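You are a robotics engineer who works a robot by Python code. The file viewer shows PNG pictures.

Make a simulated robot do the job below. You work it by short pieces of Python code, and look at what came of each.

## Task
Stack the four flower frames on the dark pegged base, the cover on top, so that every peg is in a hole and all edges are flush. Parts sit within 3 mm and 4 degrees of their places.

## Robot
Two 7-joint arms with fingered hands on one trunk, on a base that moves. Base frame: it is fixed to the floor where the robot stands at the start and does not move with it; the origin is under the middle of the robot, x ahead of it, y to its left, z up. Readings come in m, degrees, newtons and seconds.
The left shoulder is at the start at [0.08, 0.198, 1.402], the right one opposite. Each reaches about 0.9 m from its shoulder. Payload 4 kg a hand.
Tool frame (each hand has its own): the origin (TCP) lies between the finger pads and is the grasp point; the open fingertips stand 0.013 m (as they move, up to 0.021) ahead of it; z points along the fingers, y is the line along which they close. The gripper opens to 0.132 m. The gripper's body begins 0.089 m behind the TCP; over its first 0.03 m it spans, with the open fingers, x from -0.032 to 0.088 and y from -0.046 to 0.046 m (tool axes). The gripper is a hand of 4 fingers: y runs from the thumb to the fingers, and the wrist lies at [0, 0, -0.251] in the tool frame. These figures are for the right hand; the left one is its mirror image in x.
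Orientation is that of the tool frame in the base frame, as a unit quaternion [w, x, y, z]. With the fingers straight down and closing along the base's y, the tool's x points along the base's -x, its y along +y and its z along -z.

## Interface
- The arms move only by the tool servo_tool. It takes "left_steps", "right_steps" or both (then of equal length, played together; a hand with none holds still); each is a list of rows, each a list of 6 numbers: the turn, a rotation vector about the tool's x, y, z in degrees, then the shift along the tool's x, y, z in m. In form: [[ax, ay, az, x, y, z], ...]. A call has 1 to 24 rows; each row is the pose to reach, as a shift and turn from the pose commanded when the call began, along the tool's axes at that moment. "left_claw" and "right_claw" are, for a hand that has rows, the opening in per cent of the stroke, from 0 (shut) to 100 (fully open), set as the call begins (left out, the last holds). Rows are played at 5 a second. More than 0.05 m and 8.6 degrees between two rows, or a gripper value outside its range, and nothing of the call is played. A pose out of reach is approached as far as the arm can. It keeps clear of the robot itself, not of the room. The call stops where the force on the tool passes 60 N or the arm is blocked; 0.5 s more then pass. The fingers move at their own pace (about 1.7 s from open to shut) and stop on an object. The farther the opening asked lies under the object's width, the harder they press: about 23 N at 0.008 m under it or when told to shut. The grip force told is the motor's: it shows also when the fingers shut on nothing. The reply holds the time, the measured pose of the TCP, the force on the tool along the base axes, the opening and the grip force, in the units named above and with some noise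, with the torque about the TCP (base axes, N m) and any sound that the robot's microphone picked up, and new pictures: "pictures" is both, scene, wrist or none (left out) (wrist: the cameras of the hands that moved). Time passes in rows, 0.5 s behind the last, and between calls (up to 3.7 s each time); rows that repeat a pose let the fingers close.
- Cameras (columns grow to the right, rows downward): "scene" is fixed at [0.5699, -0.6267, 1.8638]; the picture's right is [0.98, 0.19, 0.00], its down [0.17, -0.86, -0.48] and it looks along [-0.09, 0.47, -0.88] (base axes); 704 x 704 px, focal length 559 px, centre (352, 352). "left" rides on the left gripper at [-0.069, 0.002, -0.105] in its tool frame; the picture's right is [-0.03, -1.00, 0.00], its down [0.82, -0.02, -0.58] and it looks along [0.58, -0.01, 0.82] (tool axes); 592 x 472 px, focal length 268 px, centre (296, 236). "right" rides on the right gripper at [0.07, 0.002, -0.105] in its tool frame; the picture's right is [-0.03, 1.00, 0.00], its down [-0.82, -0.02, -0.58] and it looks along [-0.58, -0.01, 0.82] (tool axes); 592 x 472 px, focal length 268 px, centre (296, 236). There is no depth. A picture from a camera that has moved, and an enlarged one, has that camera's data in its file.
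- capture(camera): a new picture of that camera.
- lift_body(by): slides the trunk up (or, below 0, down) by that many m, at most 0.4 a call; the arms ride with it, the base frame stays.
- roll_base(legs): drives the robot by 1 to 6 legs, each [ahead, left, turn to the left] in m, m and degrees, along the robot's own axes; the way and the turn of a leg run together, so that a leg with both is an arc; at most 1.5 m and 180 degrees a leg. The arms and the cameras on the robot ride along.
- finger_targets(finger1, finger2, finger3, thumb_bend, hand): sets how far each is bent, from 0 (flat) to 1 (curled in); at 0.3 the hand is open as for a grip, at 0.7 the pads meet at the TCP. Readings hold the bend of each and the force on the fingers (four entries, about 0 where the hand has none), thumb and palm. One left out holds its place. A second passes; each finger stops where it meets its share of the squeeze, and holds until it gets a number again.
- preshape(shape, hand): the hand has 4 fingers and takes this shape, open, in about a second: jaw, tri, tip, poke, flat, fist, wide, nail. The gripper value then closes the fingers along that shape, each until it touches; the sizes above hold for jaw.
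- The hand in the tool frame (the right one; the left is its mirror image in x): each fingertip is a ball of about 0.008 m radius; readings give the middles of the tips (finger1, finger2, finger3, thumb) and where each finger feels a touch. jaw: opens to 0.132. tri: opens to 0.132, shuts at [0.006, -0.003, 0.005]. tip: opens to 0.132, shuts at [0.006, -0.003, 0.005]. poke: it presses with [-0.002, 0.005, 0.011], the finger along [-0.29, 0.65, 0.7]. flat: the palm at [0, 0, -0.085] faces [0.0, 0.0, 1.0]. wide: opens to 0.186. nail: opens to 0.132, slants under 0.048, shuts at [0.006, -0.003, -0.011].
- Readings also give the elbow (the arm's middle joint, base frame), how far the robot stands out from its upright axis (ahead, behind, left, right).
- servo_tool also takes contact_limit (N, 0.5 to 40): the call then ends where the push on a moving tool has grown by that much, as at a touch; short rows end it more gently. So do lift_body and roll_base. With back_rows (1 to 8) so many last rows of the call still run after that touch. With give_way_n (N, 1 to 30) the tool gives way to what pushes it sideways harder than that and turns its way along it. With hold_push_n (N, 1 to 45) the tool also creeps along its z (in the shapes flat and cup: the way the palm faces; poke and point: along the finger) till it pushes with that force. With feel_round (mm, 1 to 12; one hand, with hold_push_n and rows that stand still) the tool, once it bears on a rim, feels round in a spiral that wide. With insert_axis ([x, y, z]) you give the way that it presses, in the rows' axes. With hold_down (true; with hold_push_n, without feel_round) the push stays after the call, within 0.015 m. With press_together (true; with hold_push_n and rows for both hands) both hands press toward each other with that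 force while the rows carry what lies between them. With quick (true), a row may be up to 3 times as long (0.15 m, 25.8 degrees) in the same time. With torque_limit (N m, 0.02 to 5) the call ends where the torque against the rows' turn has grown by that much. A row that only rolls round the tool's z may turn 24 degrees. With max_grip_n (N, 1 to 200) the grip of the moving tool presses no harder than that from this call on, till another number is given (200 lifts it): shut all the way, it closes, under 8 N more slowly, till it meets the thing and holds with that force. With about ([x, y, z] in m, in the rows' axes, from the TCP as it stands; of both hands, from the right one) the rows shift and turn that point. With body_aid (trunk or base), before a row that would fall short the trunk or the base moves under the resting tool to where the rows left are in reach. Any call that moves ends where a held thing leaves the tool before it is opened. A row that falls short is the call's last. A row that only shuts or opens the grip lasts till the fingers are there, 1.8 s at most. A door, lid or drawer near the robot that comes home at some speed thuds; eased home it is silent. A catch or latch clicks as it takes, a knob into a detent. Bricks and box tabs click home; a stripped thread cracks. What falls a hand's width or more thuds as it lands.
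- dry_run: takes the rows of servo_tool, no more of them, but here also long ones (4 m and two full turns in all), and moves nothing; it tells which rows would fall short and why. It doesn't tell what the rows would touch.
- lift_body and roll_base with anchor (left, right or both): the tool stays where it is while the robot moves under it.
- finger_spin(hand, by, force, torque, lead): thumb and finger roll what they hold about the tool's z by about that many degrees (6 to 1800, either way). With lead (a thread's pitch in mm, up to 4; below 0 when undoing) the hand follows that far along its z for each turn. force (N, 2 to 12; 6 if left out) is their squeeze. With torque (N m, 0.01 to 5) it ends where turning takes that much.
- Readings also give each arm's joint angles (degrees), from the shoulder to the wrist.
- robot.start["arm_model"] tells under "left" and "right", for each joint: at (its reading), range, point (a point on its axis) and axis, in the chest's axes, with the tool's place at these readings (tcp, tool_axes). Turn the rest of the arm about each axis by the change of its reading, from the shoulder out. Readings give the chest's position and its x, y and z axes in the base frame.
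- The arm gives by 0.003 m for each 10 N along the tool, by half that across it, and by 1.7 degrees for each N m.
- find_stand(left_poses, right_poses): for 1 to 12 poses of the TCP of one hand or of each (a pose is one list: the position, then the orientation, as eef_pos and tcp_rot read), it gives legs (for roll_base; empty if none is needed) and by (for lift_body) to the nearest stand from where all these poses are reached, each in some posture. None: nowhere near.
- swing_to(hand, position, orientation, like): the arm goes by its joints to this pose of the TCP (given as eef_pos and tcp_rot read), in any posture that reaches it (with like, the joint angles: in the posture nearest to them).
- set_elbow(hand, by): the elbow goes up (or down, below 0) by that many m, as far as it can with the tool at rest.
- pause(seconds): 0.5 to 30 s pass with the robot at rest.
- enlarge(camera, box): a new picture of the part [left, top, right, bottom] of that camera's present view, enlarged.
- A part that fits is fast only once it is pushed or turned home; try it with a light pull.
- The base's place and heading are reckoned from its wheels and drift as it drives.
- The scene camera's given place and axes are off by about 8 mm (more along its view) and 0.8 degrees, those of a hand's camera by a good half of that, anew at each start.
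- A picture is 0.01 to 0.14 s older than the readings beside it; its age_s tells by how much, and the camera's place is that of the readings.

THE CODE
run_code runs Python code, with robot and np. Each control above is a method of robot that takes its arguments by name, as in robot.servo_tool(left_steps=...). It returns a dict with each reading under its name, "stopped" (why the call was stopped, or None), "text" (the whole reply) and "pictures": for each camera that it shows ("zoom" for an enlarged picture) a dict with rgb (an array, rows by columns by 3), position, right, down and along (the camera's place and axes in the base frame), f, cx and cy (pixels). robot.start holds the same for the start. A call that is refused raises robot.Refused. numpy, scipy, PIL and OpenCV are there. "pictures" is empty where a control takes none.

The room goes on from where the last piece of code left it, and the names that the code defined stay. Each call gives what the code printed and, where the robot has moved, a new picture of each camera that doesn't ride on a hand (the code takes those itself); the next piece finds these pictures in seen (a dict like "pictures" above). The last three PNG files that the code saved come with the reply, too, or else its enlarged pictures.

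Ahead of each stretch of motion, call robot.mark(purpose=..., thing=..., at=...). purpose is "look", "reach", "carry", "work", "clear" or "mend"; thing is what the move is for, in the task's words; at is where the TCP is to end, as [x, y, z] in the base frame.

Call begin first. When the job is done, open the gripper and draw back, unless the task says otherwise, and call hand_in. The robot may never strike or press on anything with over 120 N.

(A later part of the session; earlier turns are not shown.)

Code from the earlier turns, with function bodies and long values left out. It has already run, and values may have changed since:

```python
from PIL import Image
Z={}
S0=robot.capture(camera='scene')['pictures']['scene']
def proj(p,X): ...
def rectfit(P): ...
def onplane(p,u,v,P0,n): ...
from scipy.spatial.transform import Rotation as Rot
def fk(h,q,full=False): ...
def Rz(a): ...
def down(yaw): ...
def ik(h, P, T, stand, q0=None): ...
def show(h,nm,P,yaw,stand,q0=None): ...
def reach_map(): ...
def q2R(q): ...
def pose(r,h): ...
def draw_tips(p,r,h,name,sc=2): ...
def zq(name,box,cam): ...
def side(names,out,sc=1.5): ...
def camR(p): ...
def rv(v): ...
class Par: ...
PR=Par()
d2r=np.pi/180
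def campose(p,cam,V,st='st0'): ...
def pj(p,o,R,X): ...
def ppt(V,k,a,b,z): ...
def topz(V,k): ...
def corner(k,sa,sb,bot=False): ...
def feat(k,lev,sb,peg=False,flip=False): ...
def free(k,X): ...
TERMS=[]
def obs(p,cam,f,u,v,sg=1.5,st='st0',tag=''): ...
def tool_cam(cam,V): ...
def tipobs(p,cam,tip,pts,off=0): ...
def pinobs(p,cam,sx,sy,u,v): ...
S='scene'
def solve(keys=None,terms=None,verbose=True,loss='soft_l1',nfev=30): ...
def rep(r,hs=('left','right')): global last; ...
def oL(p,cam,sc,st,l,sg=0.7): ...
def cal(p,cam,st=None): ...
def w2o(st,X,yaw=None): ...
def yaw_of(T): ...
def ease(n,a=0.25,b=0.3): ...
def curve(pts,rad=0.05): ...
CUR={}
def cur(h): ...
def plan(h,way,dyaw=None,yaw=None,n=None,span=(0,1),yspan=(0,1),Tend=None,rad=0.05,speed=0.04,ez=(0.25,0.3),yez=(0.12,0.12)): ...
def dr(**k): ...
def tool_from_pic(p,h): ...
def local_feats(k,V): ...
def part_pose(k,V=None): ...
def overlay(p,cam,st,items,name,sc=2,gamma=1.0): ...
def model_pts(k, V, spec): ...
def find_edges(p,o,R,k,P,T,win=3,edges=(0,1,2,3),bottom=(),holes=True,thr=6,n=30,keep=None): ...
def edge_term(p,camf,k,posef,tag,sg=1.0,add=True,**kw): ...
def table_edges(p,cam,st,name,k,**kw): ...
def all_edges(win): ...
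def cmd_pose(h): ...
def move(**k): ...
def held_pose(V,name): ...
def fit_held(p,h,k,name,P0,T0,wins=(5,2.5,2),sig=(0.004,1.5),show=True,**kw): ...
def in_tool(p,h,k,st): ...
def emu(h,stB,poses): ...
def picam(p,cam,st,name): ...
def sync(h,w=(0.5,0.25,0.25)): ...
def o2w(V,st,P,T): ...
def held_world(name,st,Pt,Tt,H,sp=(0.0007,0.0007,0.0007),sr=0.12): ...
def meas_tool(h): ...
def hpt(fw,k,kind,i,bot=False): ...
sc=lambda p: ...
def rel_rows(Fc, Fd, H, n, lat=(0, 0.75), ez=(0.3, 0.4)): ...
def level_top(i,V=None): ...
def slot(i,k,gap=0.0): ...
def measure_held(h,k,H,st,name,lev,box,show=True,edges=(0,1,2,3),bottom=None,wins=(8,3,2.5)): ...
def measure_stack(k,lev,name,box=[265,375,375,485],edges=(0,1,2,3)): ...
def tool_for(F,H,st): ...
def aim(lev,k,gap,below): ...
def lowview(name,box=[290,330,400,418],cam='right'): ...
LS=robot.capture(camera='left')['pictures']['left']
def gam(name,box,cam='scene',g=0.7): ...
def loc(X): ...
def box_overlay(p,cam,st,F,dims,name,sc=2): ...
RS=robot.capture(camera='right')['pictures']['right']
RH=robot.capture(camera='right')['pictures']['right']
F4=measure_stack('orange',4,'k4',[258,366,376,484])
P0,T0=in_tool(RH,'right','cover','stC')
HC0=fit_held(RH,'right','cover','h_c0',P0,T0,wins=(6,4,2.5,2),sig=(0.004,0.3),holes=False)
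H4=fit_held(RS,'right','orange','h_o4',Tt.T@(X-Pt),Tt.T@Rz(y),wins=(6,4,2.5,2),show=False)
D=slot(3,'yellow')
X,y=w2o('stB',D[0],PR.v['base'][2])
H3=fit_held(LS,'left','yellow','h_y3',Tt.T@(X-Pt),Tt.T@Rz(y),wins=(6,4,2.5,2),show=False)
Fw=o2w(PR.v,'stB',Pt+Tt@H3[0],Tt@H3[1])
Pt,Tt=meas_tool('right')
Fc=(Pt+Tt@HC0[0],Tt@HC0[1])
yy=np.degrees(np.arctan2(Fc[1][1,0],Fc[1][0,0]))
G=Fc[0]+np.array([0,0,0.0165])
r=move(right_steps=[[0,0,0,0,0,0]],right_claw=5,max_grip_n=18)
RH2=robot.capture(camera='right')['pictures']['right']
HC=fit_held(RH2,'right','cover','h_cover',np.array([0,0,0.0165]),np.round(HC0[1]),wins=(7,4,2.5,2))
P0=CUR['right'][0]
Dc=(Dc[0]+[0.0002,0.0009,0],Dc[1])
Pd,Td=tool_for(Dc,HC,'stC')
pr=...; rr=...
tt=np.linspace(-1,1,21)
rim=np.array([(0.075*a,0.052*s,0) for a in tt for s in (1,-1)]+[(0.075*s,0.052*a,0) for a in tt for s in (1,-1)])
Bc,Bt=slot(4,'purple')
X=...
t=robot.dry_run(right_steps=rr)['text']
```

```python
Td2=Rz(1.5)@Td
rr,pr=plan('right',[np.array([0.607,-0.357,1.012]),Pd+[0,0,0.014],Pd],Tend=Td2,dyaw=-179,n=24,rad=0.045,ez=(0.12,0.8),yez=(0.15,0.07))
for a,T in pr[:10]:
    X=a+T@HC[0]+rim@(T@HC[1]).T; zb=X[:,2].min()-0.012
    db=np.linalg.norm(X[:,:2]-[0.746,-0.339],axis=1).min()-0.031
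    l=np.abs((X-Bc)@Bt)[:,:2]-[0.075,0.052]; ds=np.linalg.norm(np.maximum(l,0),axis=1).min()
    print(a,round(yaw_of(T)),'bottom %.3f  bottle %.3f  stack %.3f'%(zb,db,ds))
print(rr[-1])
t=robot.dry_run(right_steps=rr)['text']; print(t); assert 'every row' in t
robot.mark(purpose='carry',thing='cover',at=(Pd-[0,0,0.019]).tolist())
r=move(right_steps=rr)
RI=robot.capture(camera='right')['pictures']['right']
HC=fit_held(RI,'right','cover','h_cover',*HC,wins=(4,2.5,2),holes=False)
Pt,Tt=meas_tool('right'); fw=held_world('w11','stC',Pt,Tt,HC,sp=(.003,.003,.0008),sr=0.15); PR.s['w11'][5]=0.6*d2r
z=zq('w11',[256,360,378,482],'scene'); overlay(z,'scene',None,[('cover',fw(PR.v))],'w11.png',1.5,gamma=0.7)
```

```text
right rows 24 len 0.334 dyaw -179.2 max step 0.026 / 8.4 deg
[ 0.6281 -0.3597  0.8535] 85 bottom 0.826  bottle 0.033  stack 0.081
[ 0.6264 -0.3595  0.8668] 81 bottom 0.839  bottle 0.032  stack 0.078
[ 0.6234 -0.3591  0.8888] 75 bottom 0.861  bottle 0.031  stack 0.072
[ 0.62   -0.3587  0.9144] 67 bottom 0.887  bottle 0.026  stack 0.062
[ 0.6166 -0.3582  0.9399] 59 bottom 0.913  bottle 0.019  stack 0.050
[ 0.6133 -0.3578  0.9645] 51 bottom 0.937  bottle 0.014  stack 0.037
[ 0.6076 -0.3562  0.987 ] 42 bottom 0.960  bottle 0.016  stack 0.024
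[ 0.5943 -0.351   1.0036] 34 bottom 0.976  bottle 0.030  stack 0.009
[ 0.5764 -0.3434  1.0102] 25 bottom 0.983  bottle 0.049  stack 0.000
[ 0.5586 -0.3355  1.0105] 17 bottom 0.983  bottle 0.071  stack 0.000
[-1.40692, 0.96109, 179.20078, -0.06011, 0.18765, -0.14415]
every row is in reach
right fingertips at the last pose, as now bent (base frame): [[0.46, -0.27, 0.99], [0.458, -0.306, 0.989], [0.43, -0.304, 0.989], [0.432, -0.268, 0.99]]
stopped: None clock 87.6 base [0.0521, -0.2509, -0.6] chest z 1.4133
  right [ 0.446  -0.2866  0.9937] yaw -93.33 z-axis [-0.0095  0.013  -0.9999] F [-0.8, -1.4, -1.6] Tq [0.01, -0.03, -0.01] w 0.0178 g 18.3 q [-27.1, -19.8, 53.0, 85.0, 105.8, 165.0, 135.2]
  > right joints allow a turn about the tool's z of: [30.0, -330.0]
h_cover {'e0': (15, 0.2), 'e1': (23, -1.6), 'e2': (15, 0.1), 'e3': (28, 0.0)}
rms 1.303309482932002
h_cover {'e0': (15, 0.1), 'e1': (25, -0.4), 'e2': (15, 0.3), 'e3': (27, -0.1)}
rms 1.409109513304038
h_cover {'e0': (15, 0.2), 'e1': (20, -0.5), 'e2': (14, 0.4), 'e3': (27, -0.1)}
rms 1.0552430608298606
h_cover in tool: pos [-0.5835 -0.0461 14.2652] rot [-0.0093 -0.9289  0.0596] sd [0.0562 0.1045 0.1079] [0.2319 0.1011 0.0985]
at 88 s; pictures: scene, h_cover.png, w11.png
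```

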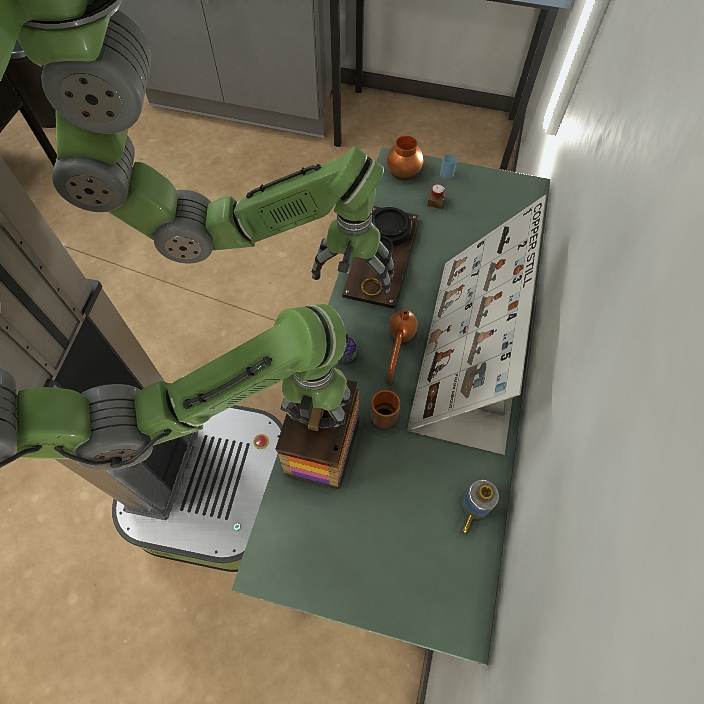

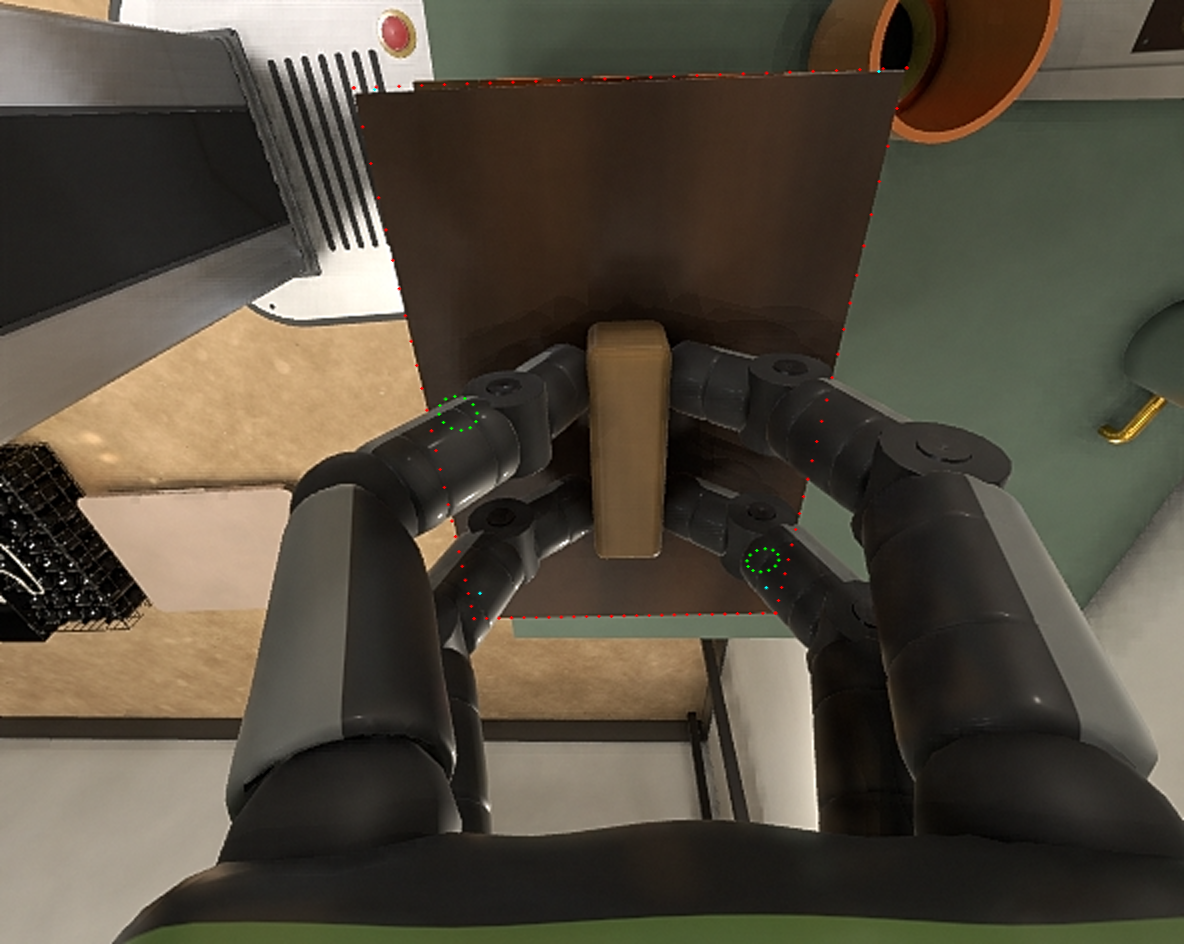

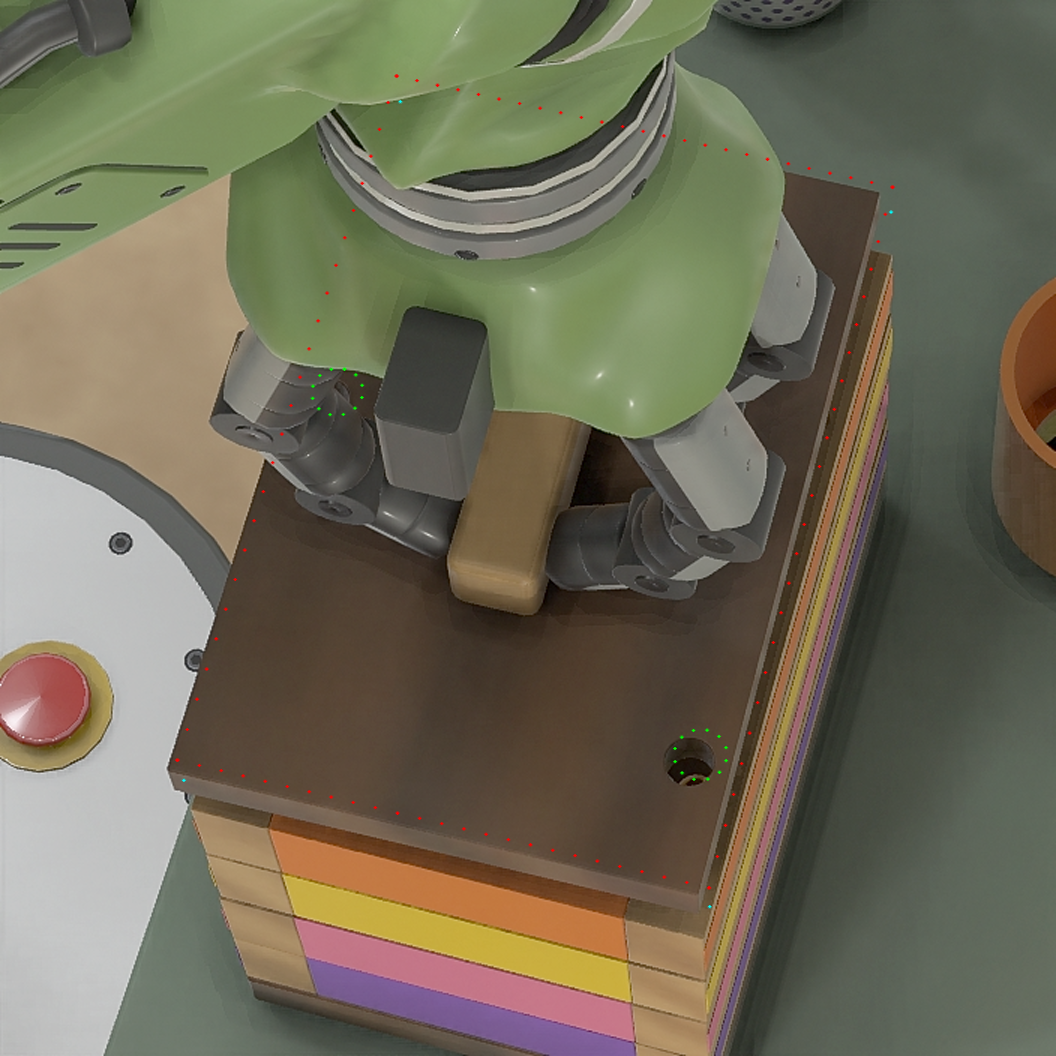

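```python
print('planned',Pd,Td2[:,2],yaw_of(Td2)); sync('right')
HC=fit_held(RH2,'right','cover','h_cover',np.array([-0.0013,0,0.0144]),np.round(HC[1]),wins=(4,2.5,2),holes=False,show=False)
HC=fit_held(RI,'right','cover','h_cover',*HC,wins=(2,1.5),holes=False,show=False,keep=lambda uv,X: not(200<uv[0]<410 and uv[1]<60))
Pt,Tt=meas_tool('right'); fw=held_world('w11','stC',Pt,Tt,HC); PR.v['w11'][:]=0; n0=len(TERMS); z=Z['w11']
for f,u,v in [(hpt(fw,'cover','c',3),168,770),(hpt(fw,'cover','c',0),701,894),(hpt(fw,'cover','c',1),879,192),(hpt(fw,'cover','h',1),689,761)]: obs(z,S,f,u/1.5,v/1.5)
solve(['w11'],TERMS[n0:],loss='linear')
edge_term(z,sc(z),'cover',fw,'w11',sg=2,win=2.5,edges=(0,1,2,3),thr=4)
solve(['w11'],TERMS[n0:],loss='linear')
Fc=fw(PR.v); D=slot(5,'cover'); print('cover vs slot',(Fc[0]-D[0])*1000,np.degrees(Rot.from_matrix(Fc[1]@D[1].T).as_rotvec()))
overlay(z,'scene',None,[('cover',Fc),('orange',F4)],'w11.png',1.5,gamma=0.7)
```

```text
planned [ 0.4461 -0.2856  0.9931] [-0.0114  0.0111 -0.9999] -93.33048884273504
right cmd [ 0.4449 -0.2871  0.9935] pic [ 0.4468 -0.2853  0.9943] read [ 0.446  -0.2866  0.9937] yaw pic -93.40 read -93.33 z [-0.0108  0.0122 -0.9999] [-0.0095  0.013  -0.9999]
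h_cover {'e0': (16, 0.4), 'e1': (30, 0.6), 'e2': (12, 0.2), 'e3': (28, -0.9)}
rms 0.5950470882640401
h_cover {'e0': (15, 0.0), 'e1': (30, -0.1), 'e2': (13, 0.0), 'e3': (28, -0.1)}
rms 0.6103758891347885
h_cover {'e0': (15, 0.1), 'e1': (30, 0.0), 'e2': (13, 0.0), 'e3': (28, -0.0)}
rms 0.5986668362666305
h_cover in tool: pos [-1.3134 -0.0318 14.3996] rot [-0.5782 -0.5812 -0.351 ] sd [0.0383 0.0991 0.0914] [0.2119 0.0809 0.0594]
h_cover {'e0': (15, 0.2), 'e1': (6, -0.3), 'e2': (13, 0.1), 'e3': (28, 0.0)}
rms 0.601611420220431
h_cover {'e0': (14, 0.1), 'e1': (6, -0.0), 'e2': (12, 0.2), 'e3': (28, -0.0)}
rms 0.364808016817836
h_cover in tool: pos [-1.2165 -0.0097 14.4841] rot [-0.2666 -0.7043 -0.2088] sd [0.0825 0.1004 0.1091] [0.2162 0.1029 0.08  ]
w11 [-0.002  -0.0011 -0.0002 -0.0003  0.0002  0.0013] +- [0.0003 0.0004 0.0008 0.0025 0.0026 0.0029]
rms 0.3566546901408957
w11 {'e0': (23, 0.1), 'e1': (5, 0.9), 'e2': (13, -0.3), 'e3': (30, -0.8), 'h0': (2, 0.2), 'h1': (16, 0.4)}
w11 [-0.002  -0.0012 -0.0002 -0.0003 -0.0003  0.0001] +- [0.0001 0.0002 0.0007 0.0024 0.0025 0.0015]
rms 0.2624734483066159
cover vs slot [-1.4198 -0.5858 19.6901] [-0.0097  0.34    1.3501]
at 88 s; pictures: scene, w11.png
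```

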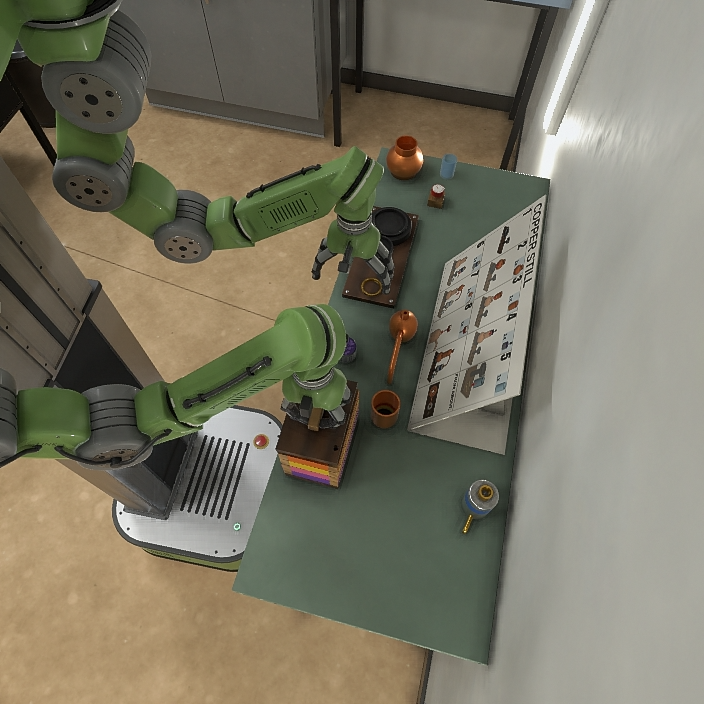

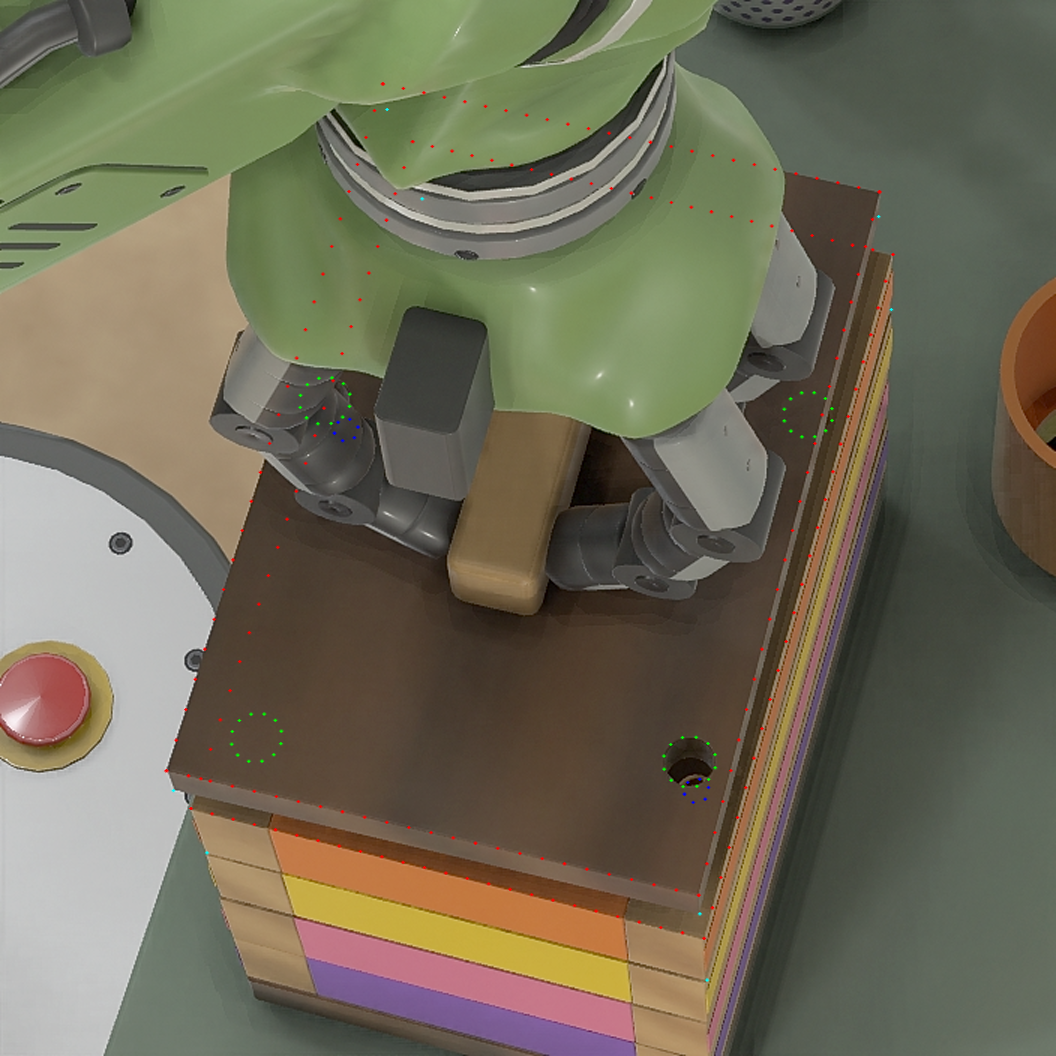

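```python
D=slot(5,'cover',-0.0015); D=(D[0]+[0.00015,0.0012,0],Rz(0.2)@D[1])
rows=rel_rows(Fc,D,HC,9,lat=(0,0.17),ez=(0.4,0.25)); print(np.array(rows))
t=robot.dry_run(right_steps=rows)['text']; assert 'every row' in t
r=move(right_steps=rows,contact_limit=8)
Pt,Tt=meas_tool('right'); D0=slot(5,'cover'); print('robot says z',(Pt+Tt@HC[0])[2]-D0[0][2])
F5=measure_stack('cover',5,'k5',[256,360,378,482])
gam('ss5',[272,432,352,497])
```

```text
shift world mm [  1.5045   1.7794 -21.1888] turn [-0.3524  0.0403  1.1457]
[[-0.0474  0.0054  0.1541  0.0002  0.0002  0.0005]
 [-0.1896  0.0217  0.6163  0.001   0.0008  0.0019]
 [-0.3524  0.0403  1.1457  0.0018  0.0014  0.0044]
 [-0.3524  0.0403  1.1457  0.0018  0.0015  0.0077]
 [-0.3524  0.0403  1.1457  0.0017  0.0015  0.0112]
 [-0.3524  0.0403  1.1457  0.0017  0.0016  0.0146]
 [-0.3524  0.0403  1.1457  0.0016  0.0016  0.0181]
 [-0.3524  0.0403  1.1457  0.0016  0.0016  0.0204]
 [-0.3524  0.0403  1.1457  0.0016  0.0016  0.0212]]
stopped: None clock 89.6 base [0.0521, -0.251, -0.6] chest z 1.4165
  right [ 0.4468 -0.285   0.9755] yaw -94.30 z-axis [-0.0023  0.0142 -0.9999] F [-1.2, -1.0, 3.6] Tq [-0.04, 0.04, -0.02] w 0.0178 g 17.7 q [-27.5, -17.0, 45.5, 87.5, 113.8, 156.0, 144.5]
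  > right joints allow a turn about the tool's z of: [30.0, -340.0]
robot says z 0.000902394121356398
k5 {'e0': (30, -3.8), 'e2': (13, 0.3), 'e3': (11, -4.7), 'h0': (3, -0.9), 'h1': (10, -3.4)}
rms 1.4687481193338772
k5 {'e0': (24, -0.8), 'e2': (13, -1.5), 'e3': (7, -2.7), 'h0': (4, -0.5), 'h1': (6, -0.3)}
rms 0.6968668335048945
k5 {'e0': (25, -0.5), 'e2': (12, -1.4), 'e3': (10, -1.9), 'h0': (3, 0.6), 'h1': (5, 1.4)}
rms 0.6501103012482077
cover on stack: offset mm [ 0.6566 -1.4908  0.1366] rot [ 0.003   0.0083 -0.3387]
at 90 s; pictures: scene, k5.png, ss5.png
```

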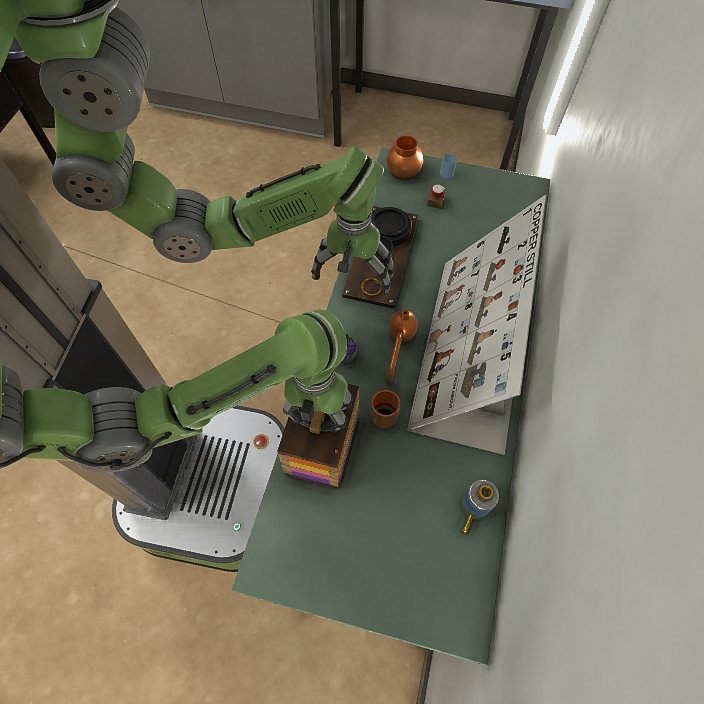

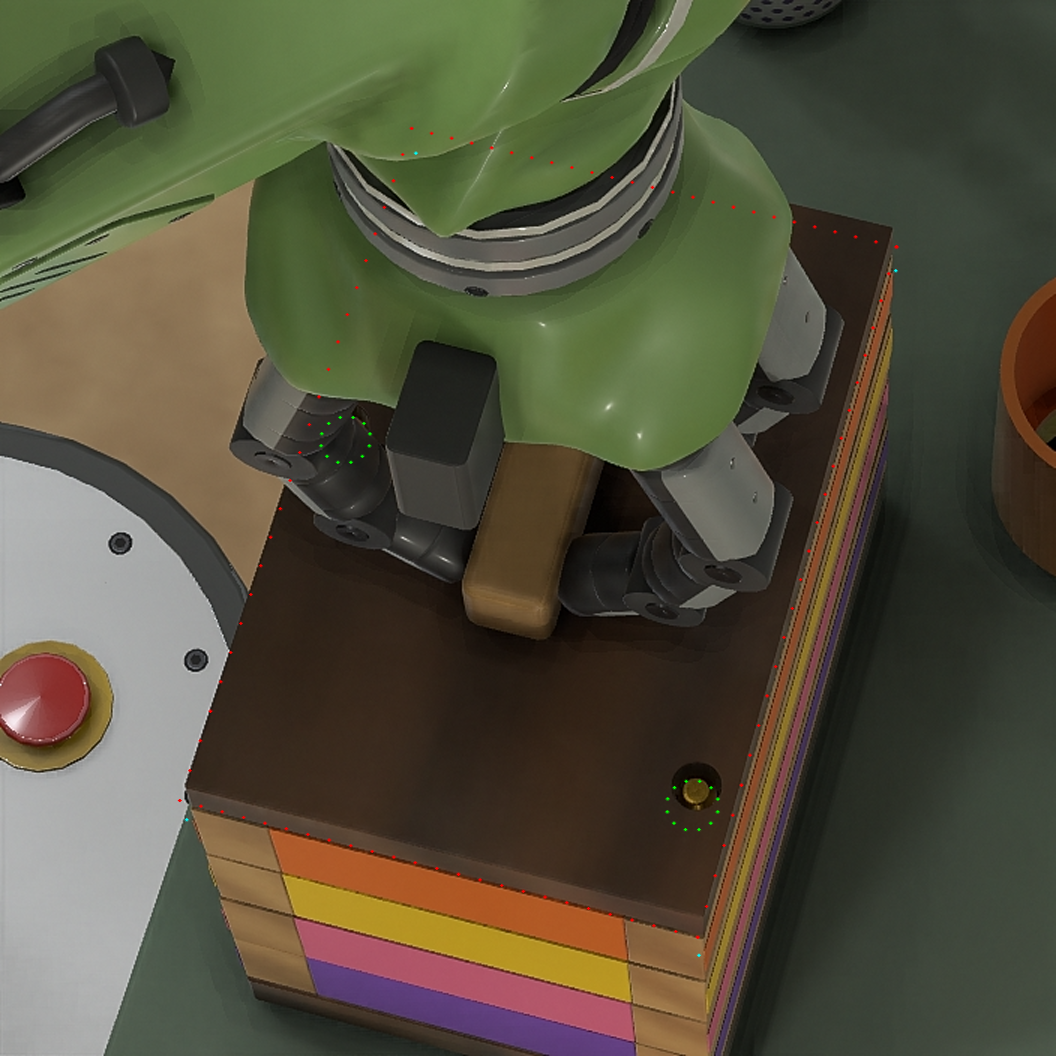

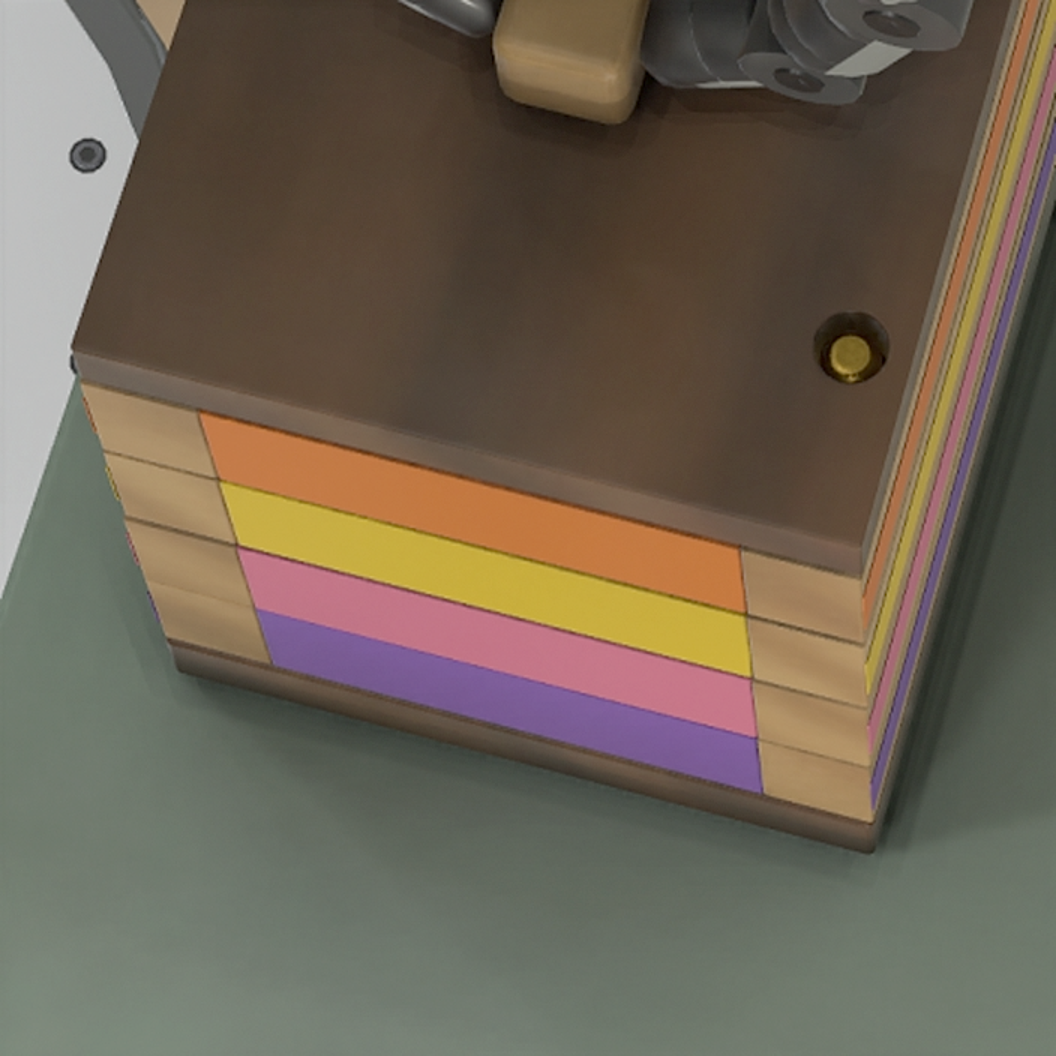

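```python
z=Z['k5']; D0=slot(5,'cover'); PR.add('k5',np.zeros(6),[.003,.003,.001,.05*d2r,.05*d2r,1*d2r])
f5=lambda V:(D0[0]+V['k5'][:3],rv(V['k5'][3:])@D0[1]); n0=len(TERMS)
for f,u,v in [(hpt(f5,'cover','c',3),187,789),(hpt(f5,'cover','c',0),704,915),(hpt(f5,'cover','c',1),891,228),(hpt(f5,'cover','h',1),696,787)]: obs(z,S,f,u/1.5,v/1.5)
solve(['k5'],TERMS[n0:],loss='linear',verbose=False)
edge_term(z,sc(z),'cover',f5,'k5',sg=2,win=2.5,edges=(0,1,2,3),thr=4)
solve(['k5'],TERMS[n0:],loss='linear',verbose=False); print('cover offset mm',PR.v['k5'][:3]*1000,'rot',np.degrees(PR.v['k5'][3:]))
del TERMS[n0:]
overlay(Z['ss5'],'scene',None,[('cover',f5(PR.v)),('orange',slot(4,'orange')),('yellow',slot(3,'yellow')),('pink',slot(2,'pink')),('purple',slot(1,'purple')),'base'],'a.png',2,gamma=0.7)
```

```text
rms 0.4747409607619246
k5 {'e0': (30, -0.3), 'e1': (6, -0.2), 'e2': (13, -0.5), 'e3': (30, -0.1), 'h0': (2, 0.2), 'h1': (14, 0.4)}
rms 0.2838738744196286
cover offset mm [-0.0017  1.9057  0.039 ] rot [ 0.     -0.0022  0.4215]
at 90 s; pictures: a.png
```

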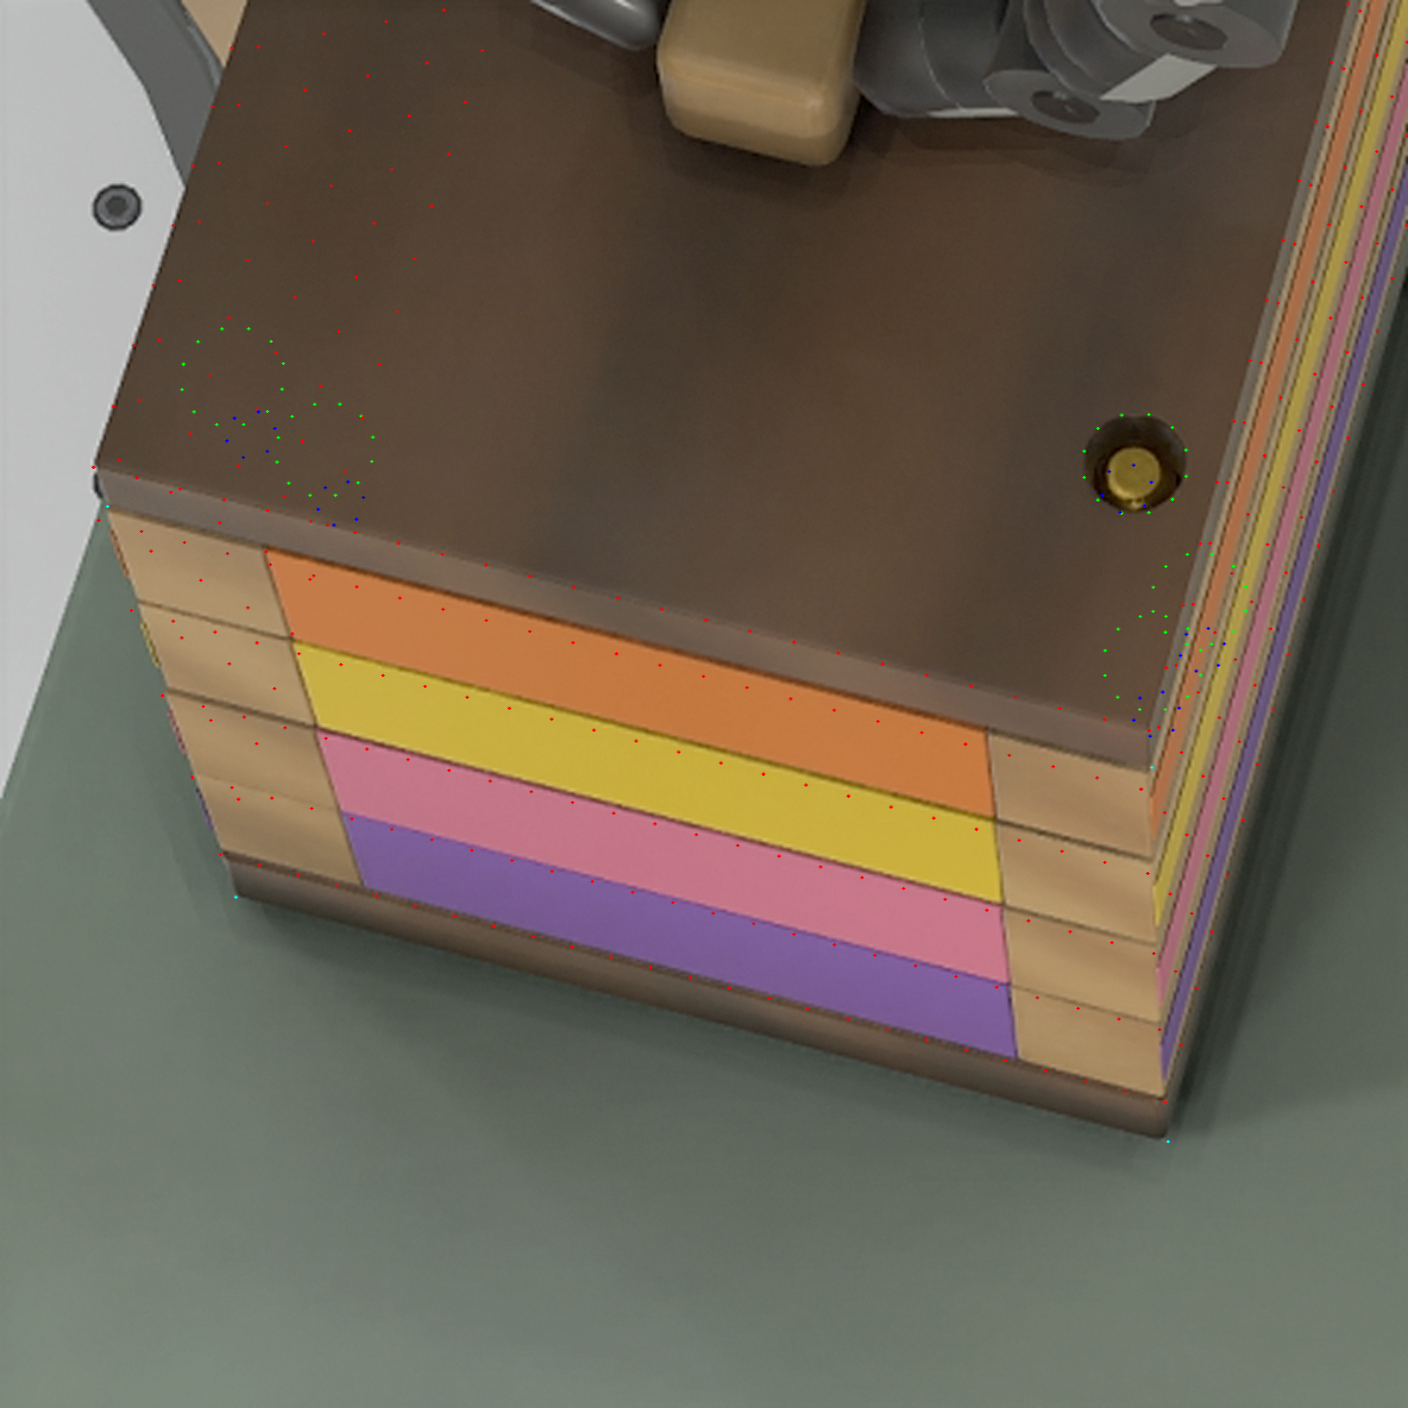

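```python
robot.mark(purpose='work',thing='cover',at=[0.4467,-0.2865,0.975])
r=move(right_steps=[[0,0,0.15,-0.0008,0,0],[0,0,0.3,-0.0016,0,0]])
def cover_fit(name,init):
    z=zq(name,[256,360,378,482],'scene'); PR.add(name,np.zeros(6),[.003,.003,.001,.05*d2r,.05*d2r,1*d2r]); PR.v[name]=np.array(init,float)
    f=lambda V:(D0[0]+V[name][:3],rv(V[name][3:])@D0[1])
    for w in (4,3,2.5):
        t=edge_term(z,sc(z),'cover',f,name,sg=2,win=w,add=False,thr=4); solve([name],[t],verbose=False)
    print('cover offset mm',PR.v[name][:3]*1000,'rot',np.degrees(PR.v[name][3:])); overlay(z,'scene',None,[('cover',f(PR.v))],name+'.png',1.5,gamma=0.7)
cover_fit('k6',PR.v['k5']-[0,0.0008,0,0,0,0.002])
gam('ss6',[272,432,352,497])
```

```text
stopped: None clock 90.3 base [0.0522, -0.2509, -0.6] chest z 1.4167
  right [ 0.4474 -0.2849  0.9753] yaw -94.62 z-axis [-0.0021  0.0171 -0.9999] F [1.3, 2.1, 3.0] Tq [-0.02, 0.01, 0.03] w 0.0179 g 18.2 q [-27.2, -17.2, 45.4, 88.0, 113.9, 156.0, 144.8]
  > right joints allow a turn about the tool's z of: [30.0, -340.0]
k6 {'e0': (5, -3.8), 'e1': (6, 0.2), 'e2': (13, -1.0), 'e3': (30, -0.2), 'h0': (3, -2.0), 'h1': (15, 0.1)}
rms 0.49187755945182826
k6 {'e0': (18, 0.4), 'e1': (6, -0.2), 'e2': (13, -0.3), 'e3': (30, -0.2), 'h0': (1, -2.2), 'h1': (15, 0.3)}
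rms 0.3200304741515476
k6 {'e0': (30, 0.2), 'e1': (6, -0.3), 'e2': (13, -0.1), 'e3': (30, -0.2), 'h0': (2, -1.0), 'h1': (15, 0.4)}
rms 0.1741162937979692
cover offset mm [-0.1013  0.9849  0.3637] rot [ 0.0019 -0.0001  0.1058]
at 90 s; pictures: scene, k6.png, ss6.png
```

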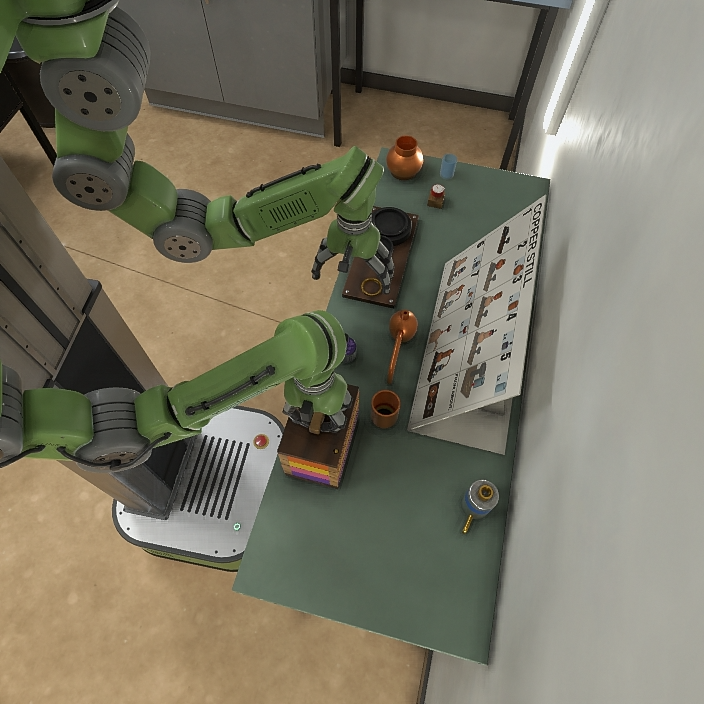

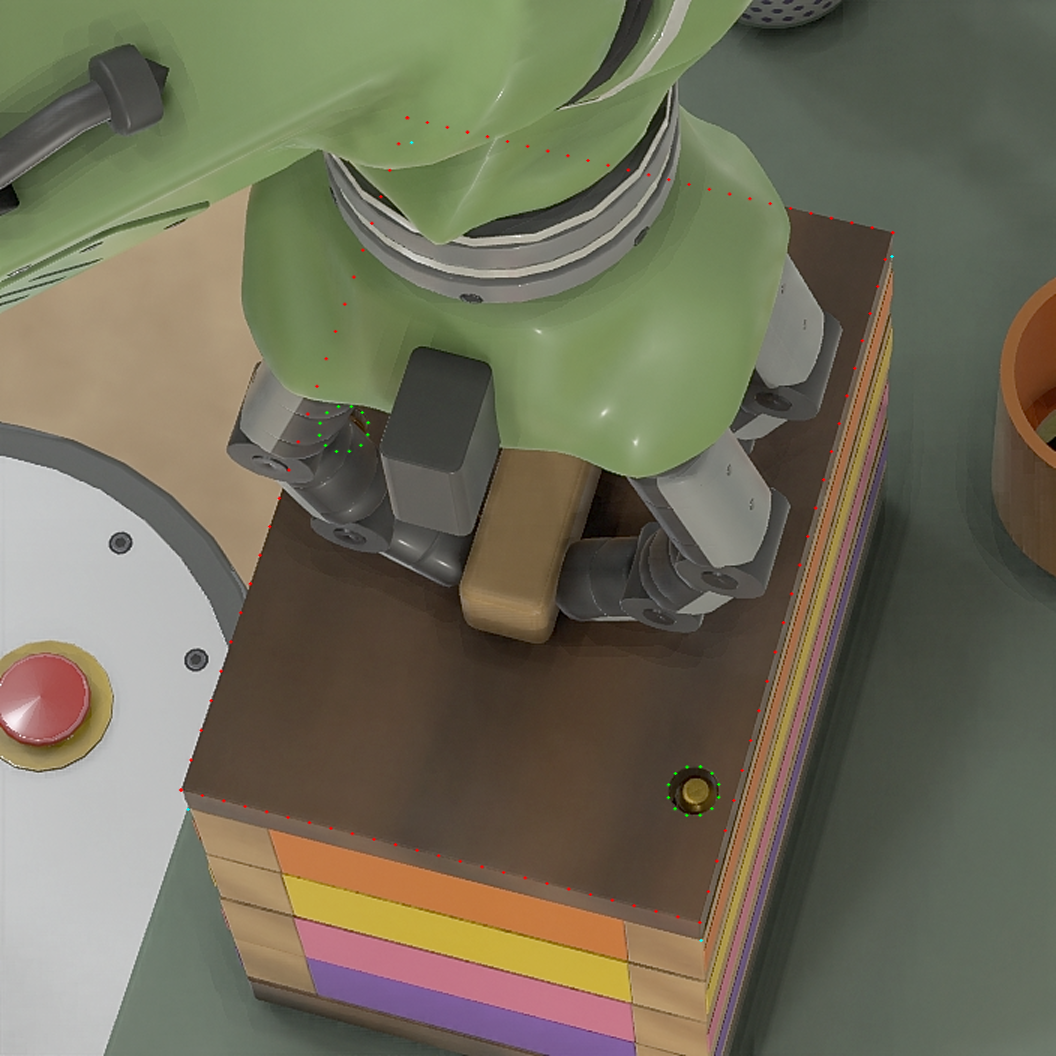

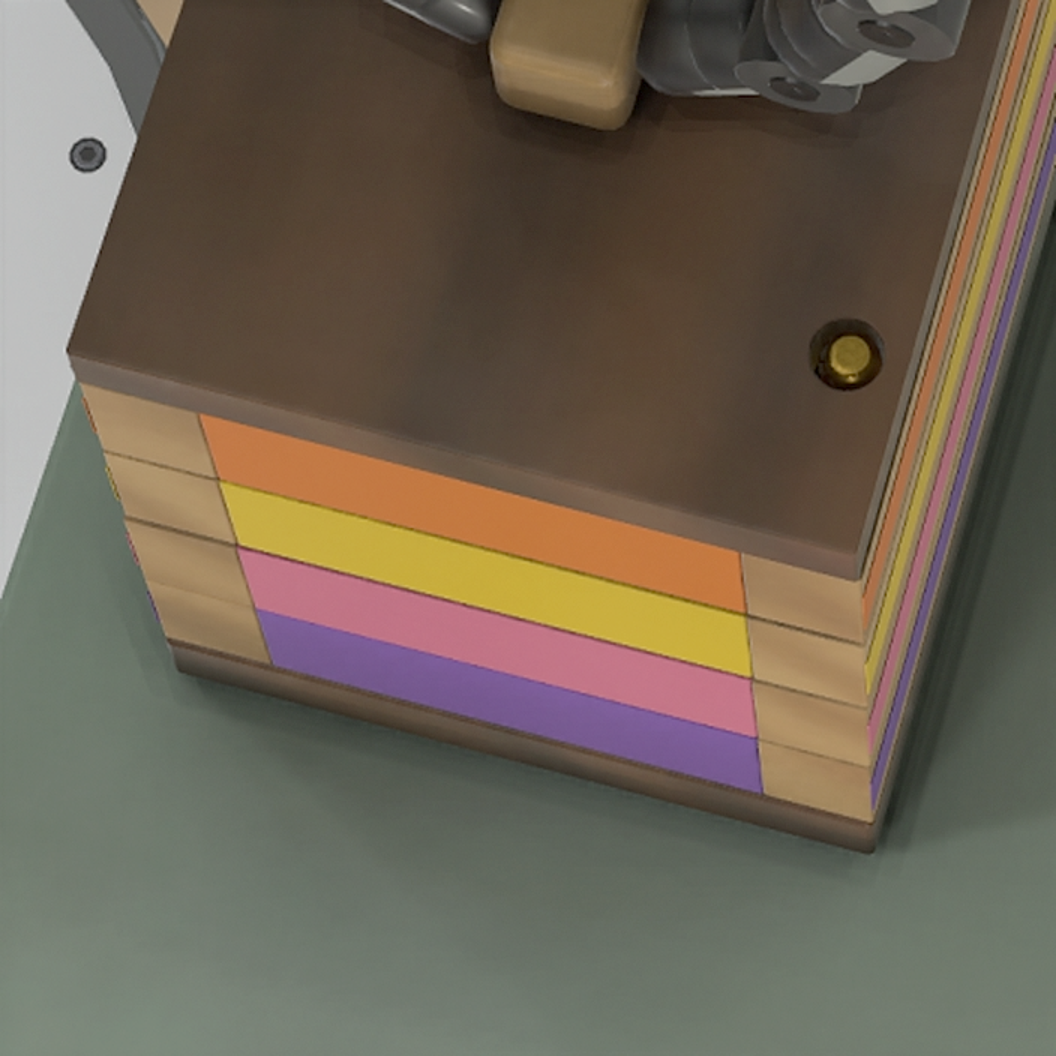

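```python
sync('right',w=(1,0,0)); P0=CUR['right'][0]
rr,pr=plan('right',[P0+[0,0,0.055],(0.48,-0.59,1.02)],n=14,rad=0.04,yaw=-94.6)
rows=[[0,0,0,0,0,0],[0,0,0,0,0,-0.002],[0,0,0,0,0,-0.004]]+[x for x in rr if x[5]<-0.005]
print(np.array(rows)[:7])
t=robot.dry_run(right_steps=rows)['text']; print(t); assert 'every row' in t
robot.mark(purpose='clear',thing='cover',at=[0.48,-0.59,1.02])
r=move(right_steps=rows,right_claw=93)
cover_fit('k7',PR.v['k6'])
gam('fin',[262,372,382,497])
S1=robot.capture(camera='scene')['pictures']['scene']
d=np.abs(np.asarray(S1['rgb'],float)-np.asarray(S0['rgb'],float)).max(2)
Image.fromarray(np.hstack([np.asarray(S0['rgb']).astype(np.uint8)[120:680,220:560],np.asarray(S1['rgb']).astype(np.uint8)[120:680,220:560]])).resize((1360,1120),Image.LANCZOS).save('cmp.png')
```

```text
right cmd [ 0.4463 -0.2869  0.9722] pic [ 0.4459 -0.2849  0.9746] read [ 0.4474 -0.2849  0.9753] yaw pic -94.77 read -94.62 z [-0.0023  0.0164 -0.9999] [-0.0021  0.0171 -0.9999]
right rows 14 len 0.346 dyaw 0.1 max step 0.034 / 0.0 deg
[[ 0.      0.      0.      0.      0.      0.    ]
 [ 0.      0.      0.      0.      0.     -0.002 ]
 [ 0.      0.      0.      0.      0.     -0.004 ]
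 [-0.0191 -0.0892 -0.0089  0.0003 -0.0001 -0.0195]
 [-0.0356 -0.166  -0.0165 -0.0053  0.001  -0.0426]
 [-0.0522 -0.2429 -0.0241 -0.0342  0.0066 -0.0546]
 [-0.0687 -0.3197 -0.0318 -0.0676  0.0132 -0.0545]]
every row is in reach
right fingertips at the last pose, as now bent (base frame): [[0.496, -0.573, 1.016], [0.493, -0.609, 1.016], [0.465, -0.607, 1.016], [0.468, -0.571, 1.016]]
stopped: None clock 96.9 base [0.0521, -0.251, -0.6] chest z 1.4164
  right [ 0.4802 -0.5895  1.0199] yaw -94.78 z-axis [-0.0014  0.0015 -1.    ] F [-0.3, -0.1, 0.2] Tq [0.0, 0.0, -0.03] w 0.1229 g 0.0 q [21.6, -22.4, 69.5, 68.3, 113.8, 155.2, 96.3]
  > right joints allow a turn about the tool's z of: [80.0, -280.0]
k7 {'e0': (21, -0.7), 'e1': (30, 1.6), 'e2': (30, 0.7), 'e3': (30, -2.6), 'h0': (16, 0.4), 'h1': (16, -0.0)}
rms 0.23879719435041152
k7 {'e0': (21, 0.0), 'e1': (30, -0.1), 'e2': (30, 0.1), 'e3': (30, -0.3), 'h0': (16, 0.3), 'h1': (16, 0.5)}
rms 0.17840174135870895
k7 {'e0': (30, 0.0), 'e1': (30, -0.1), 'e2': (30, 0.1), 'e3': (30, -0.3), 'h0': (16, 0.3), 'h1': (16, 0.6)}
rms 0.17320788729462458
cover offset mm [0.1522 0.152  0.8857] rot [ 0.0115  0.0018 -0.0228]
at 97 s; pictures: scene, k7.png, fin.png, cmp.png
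```

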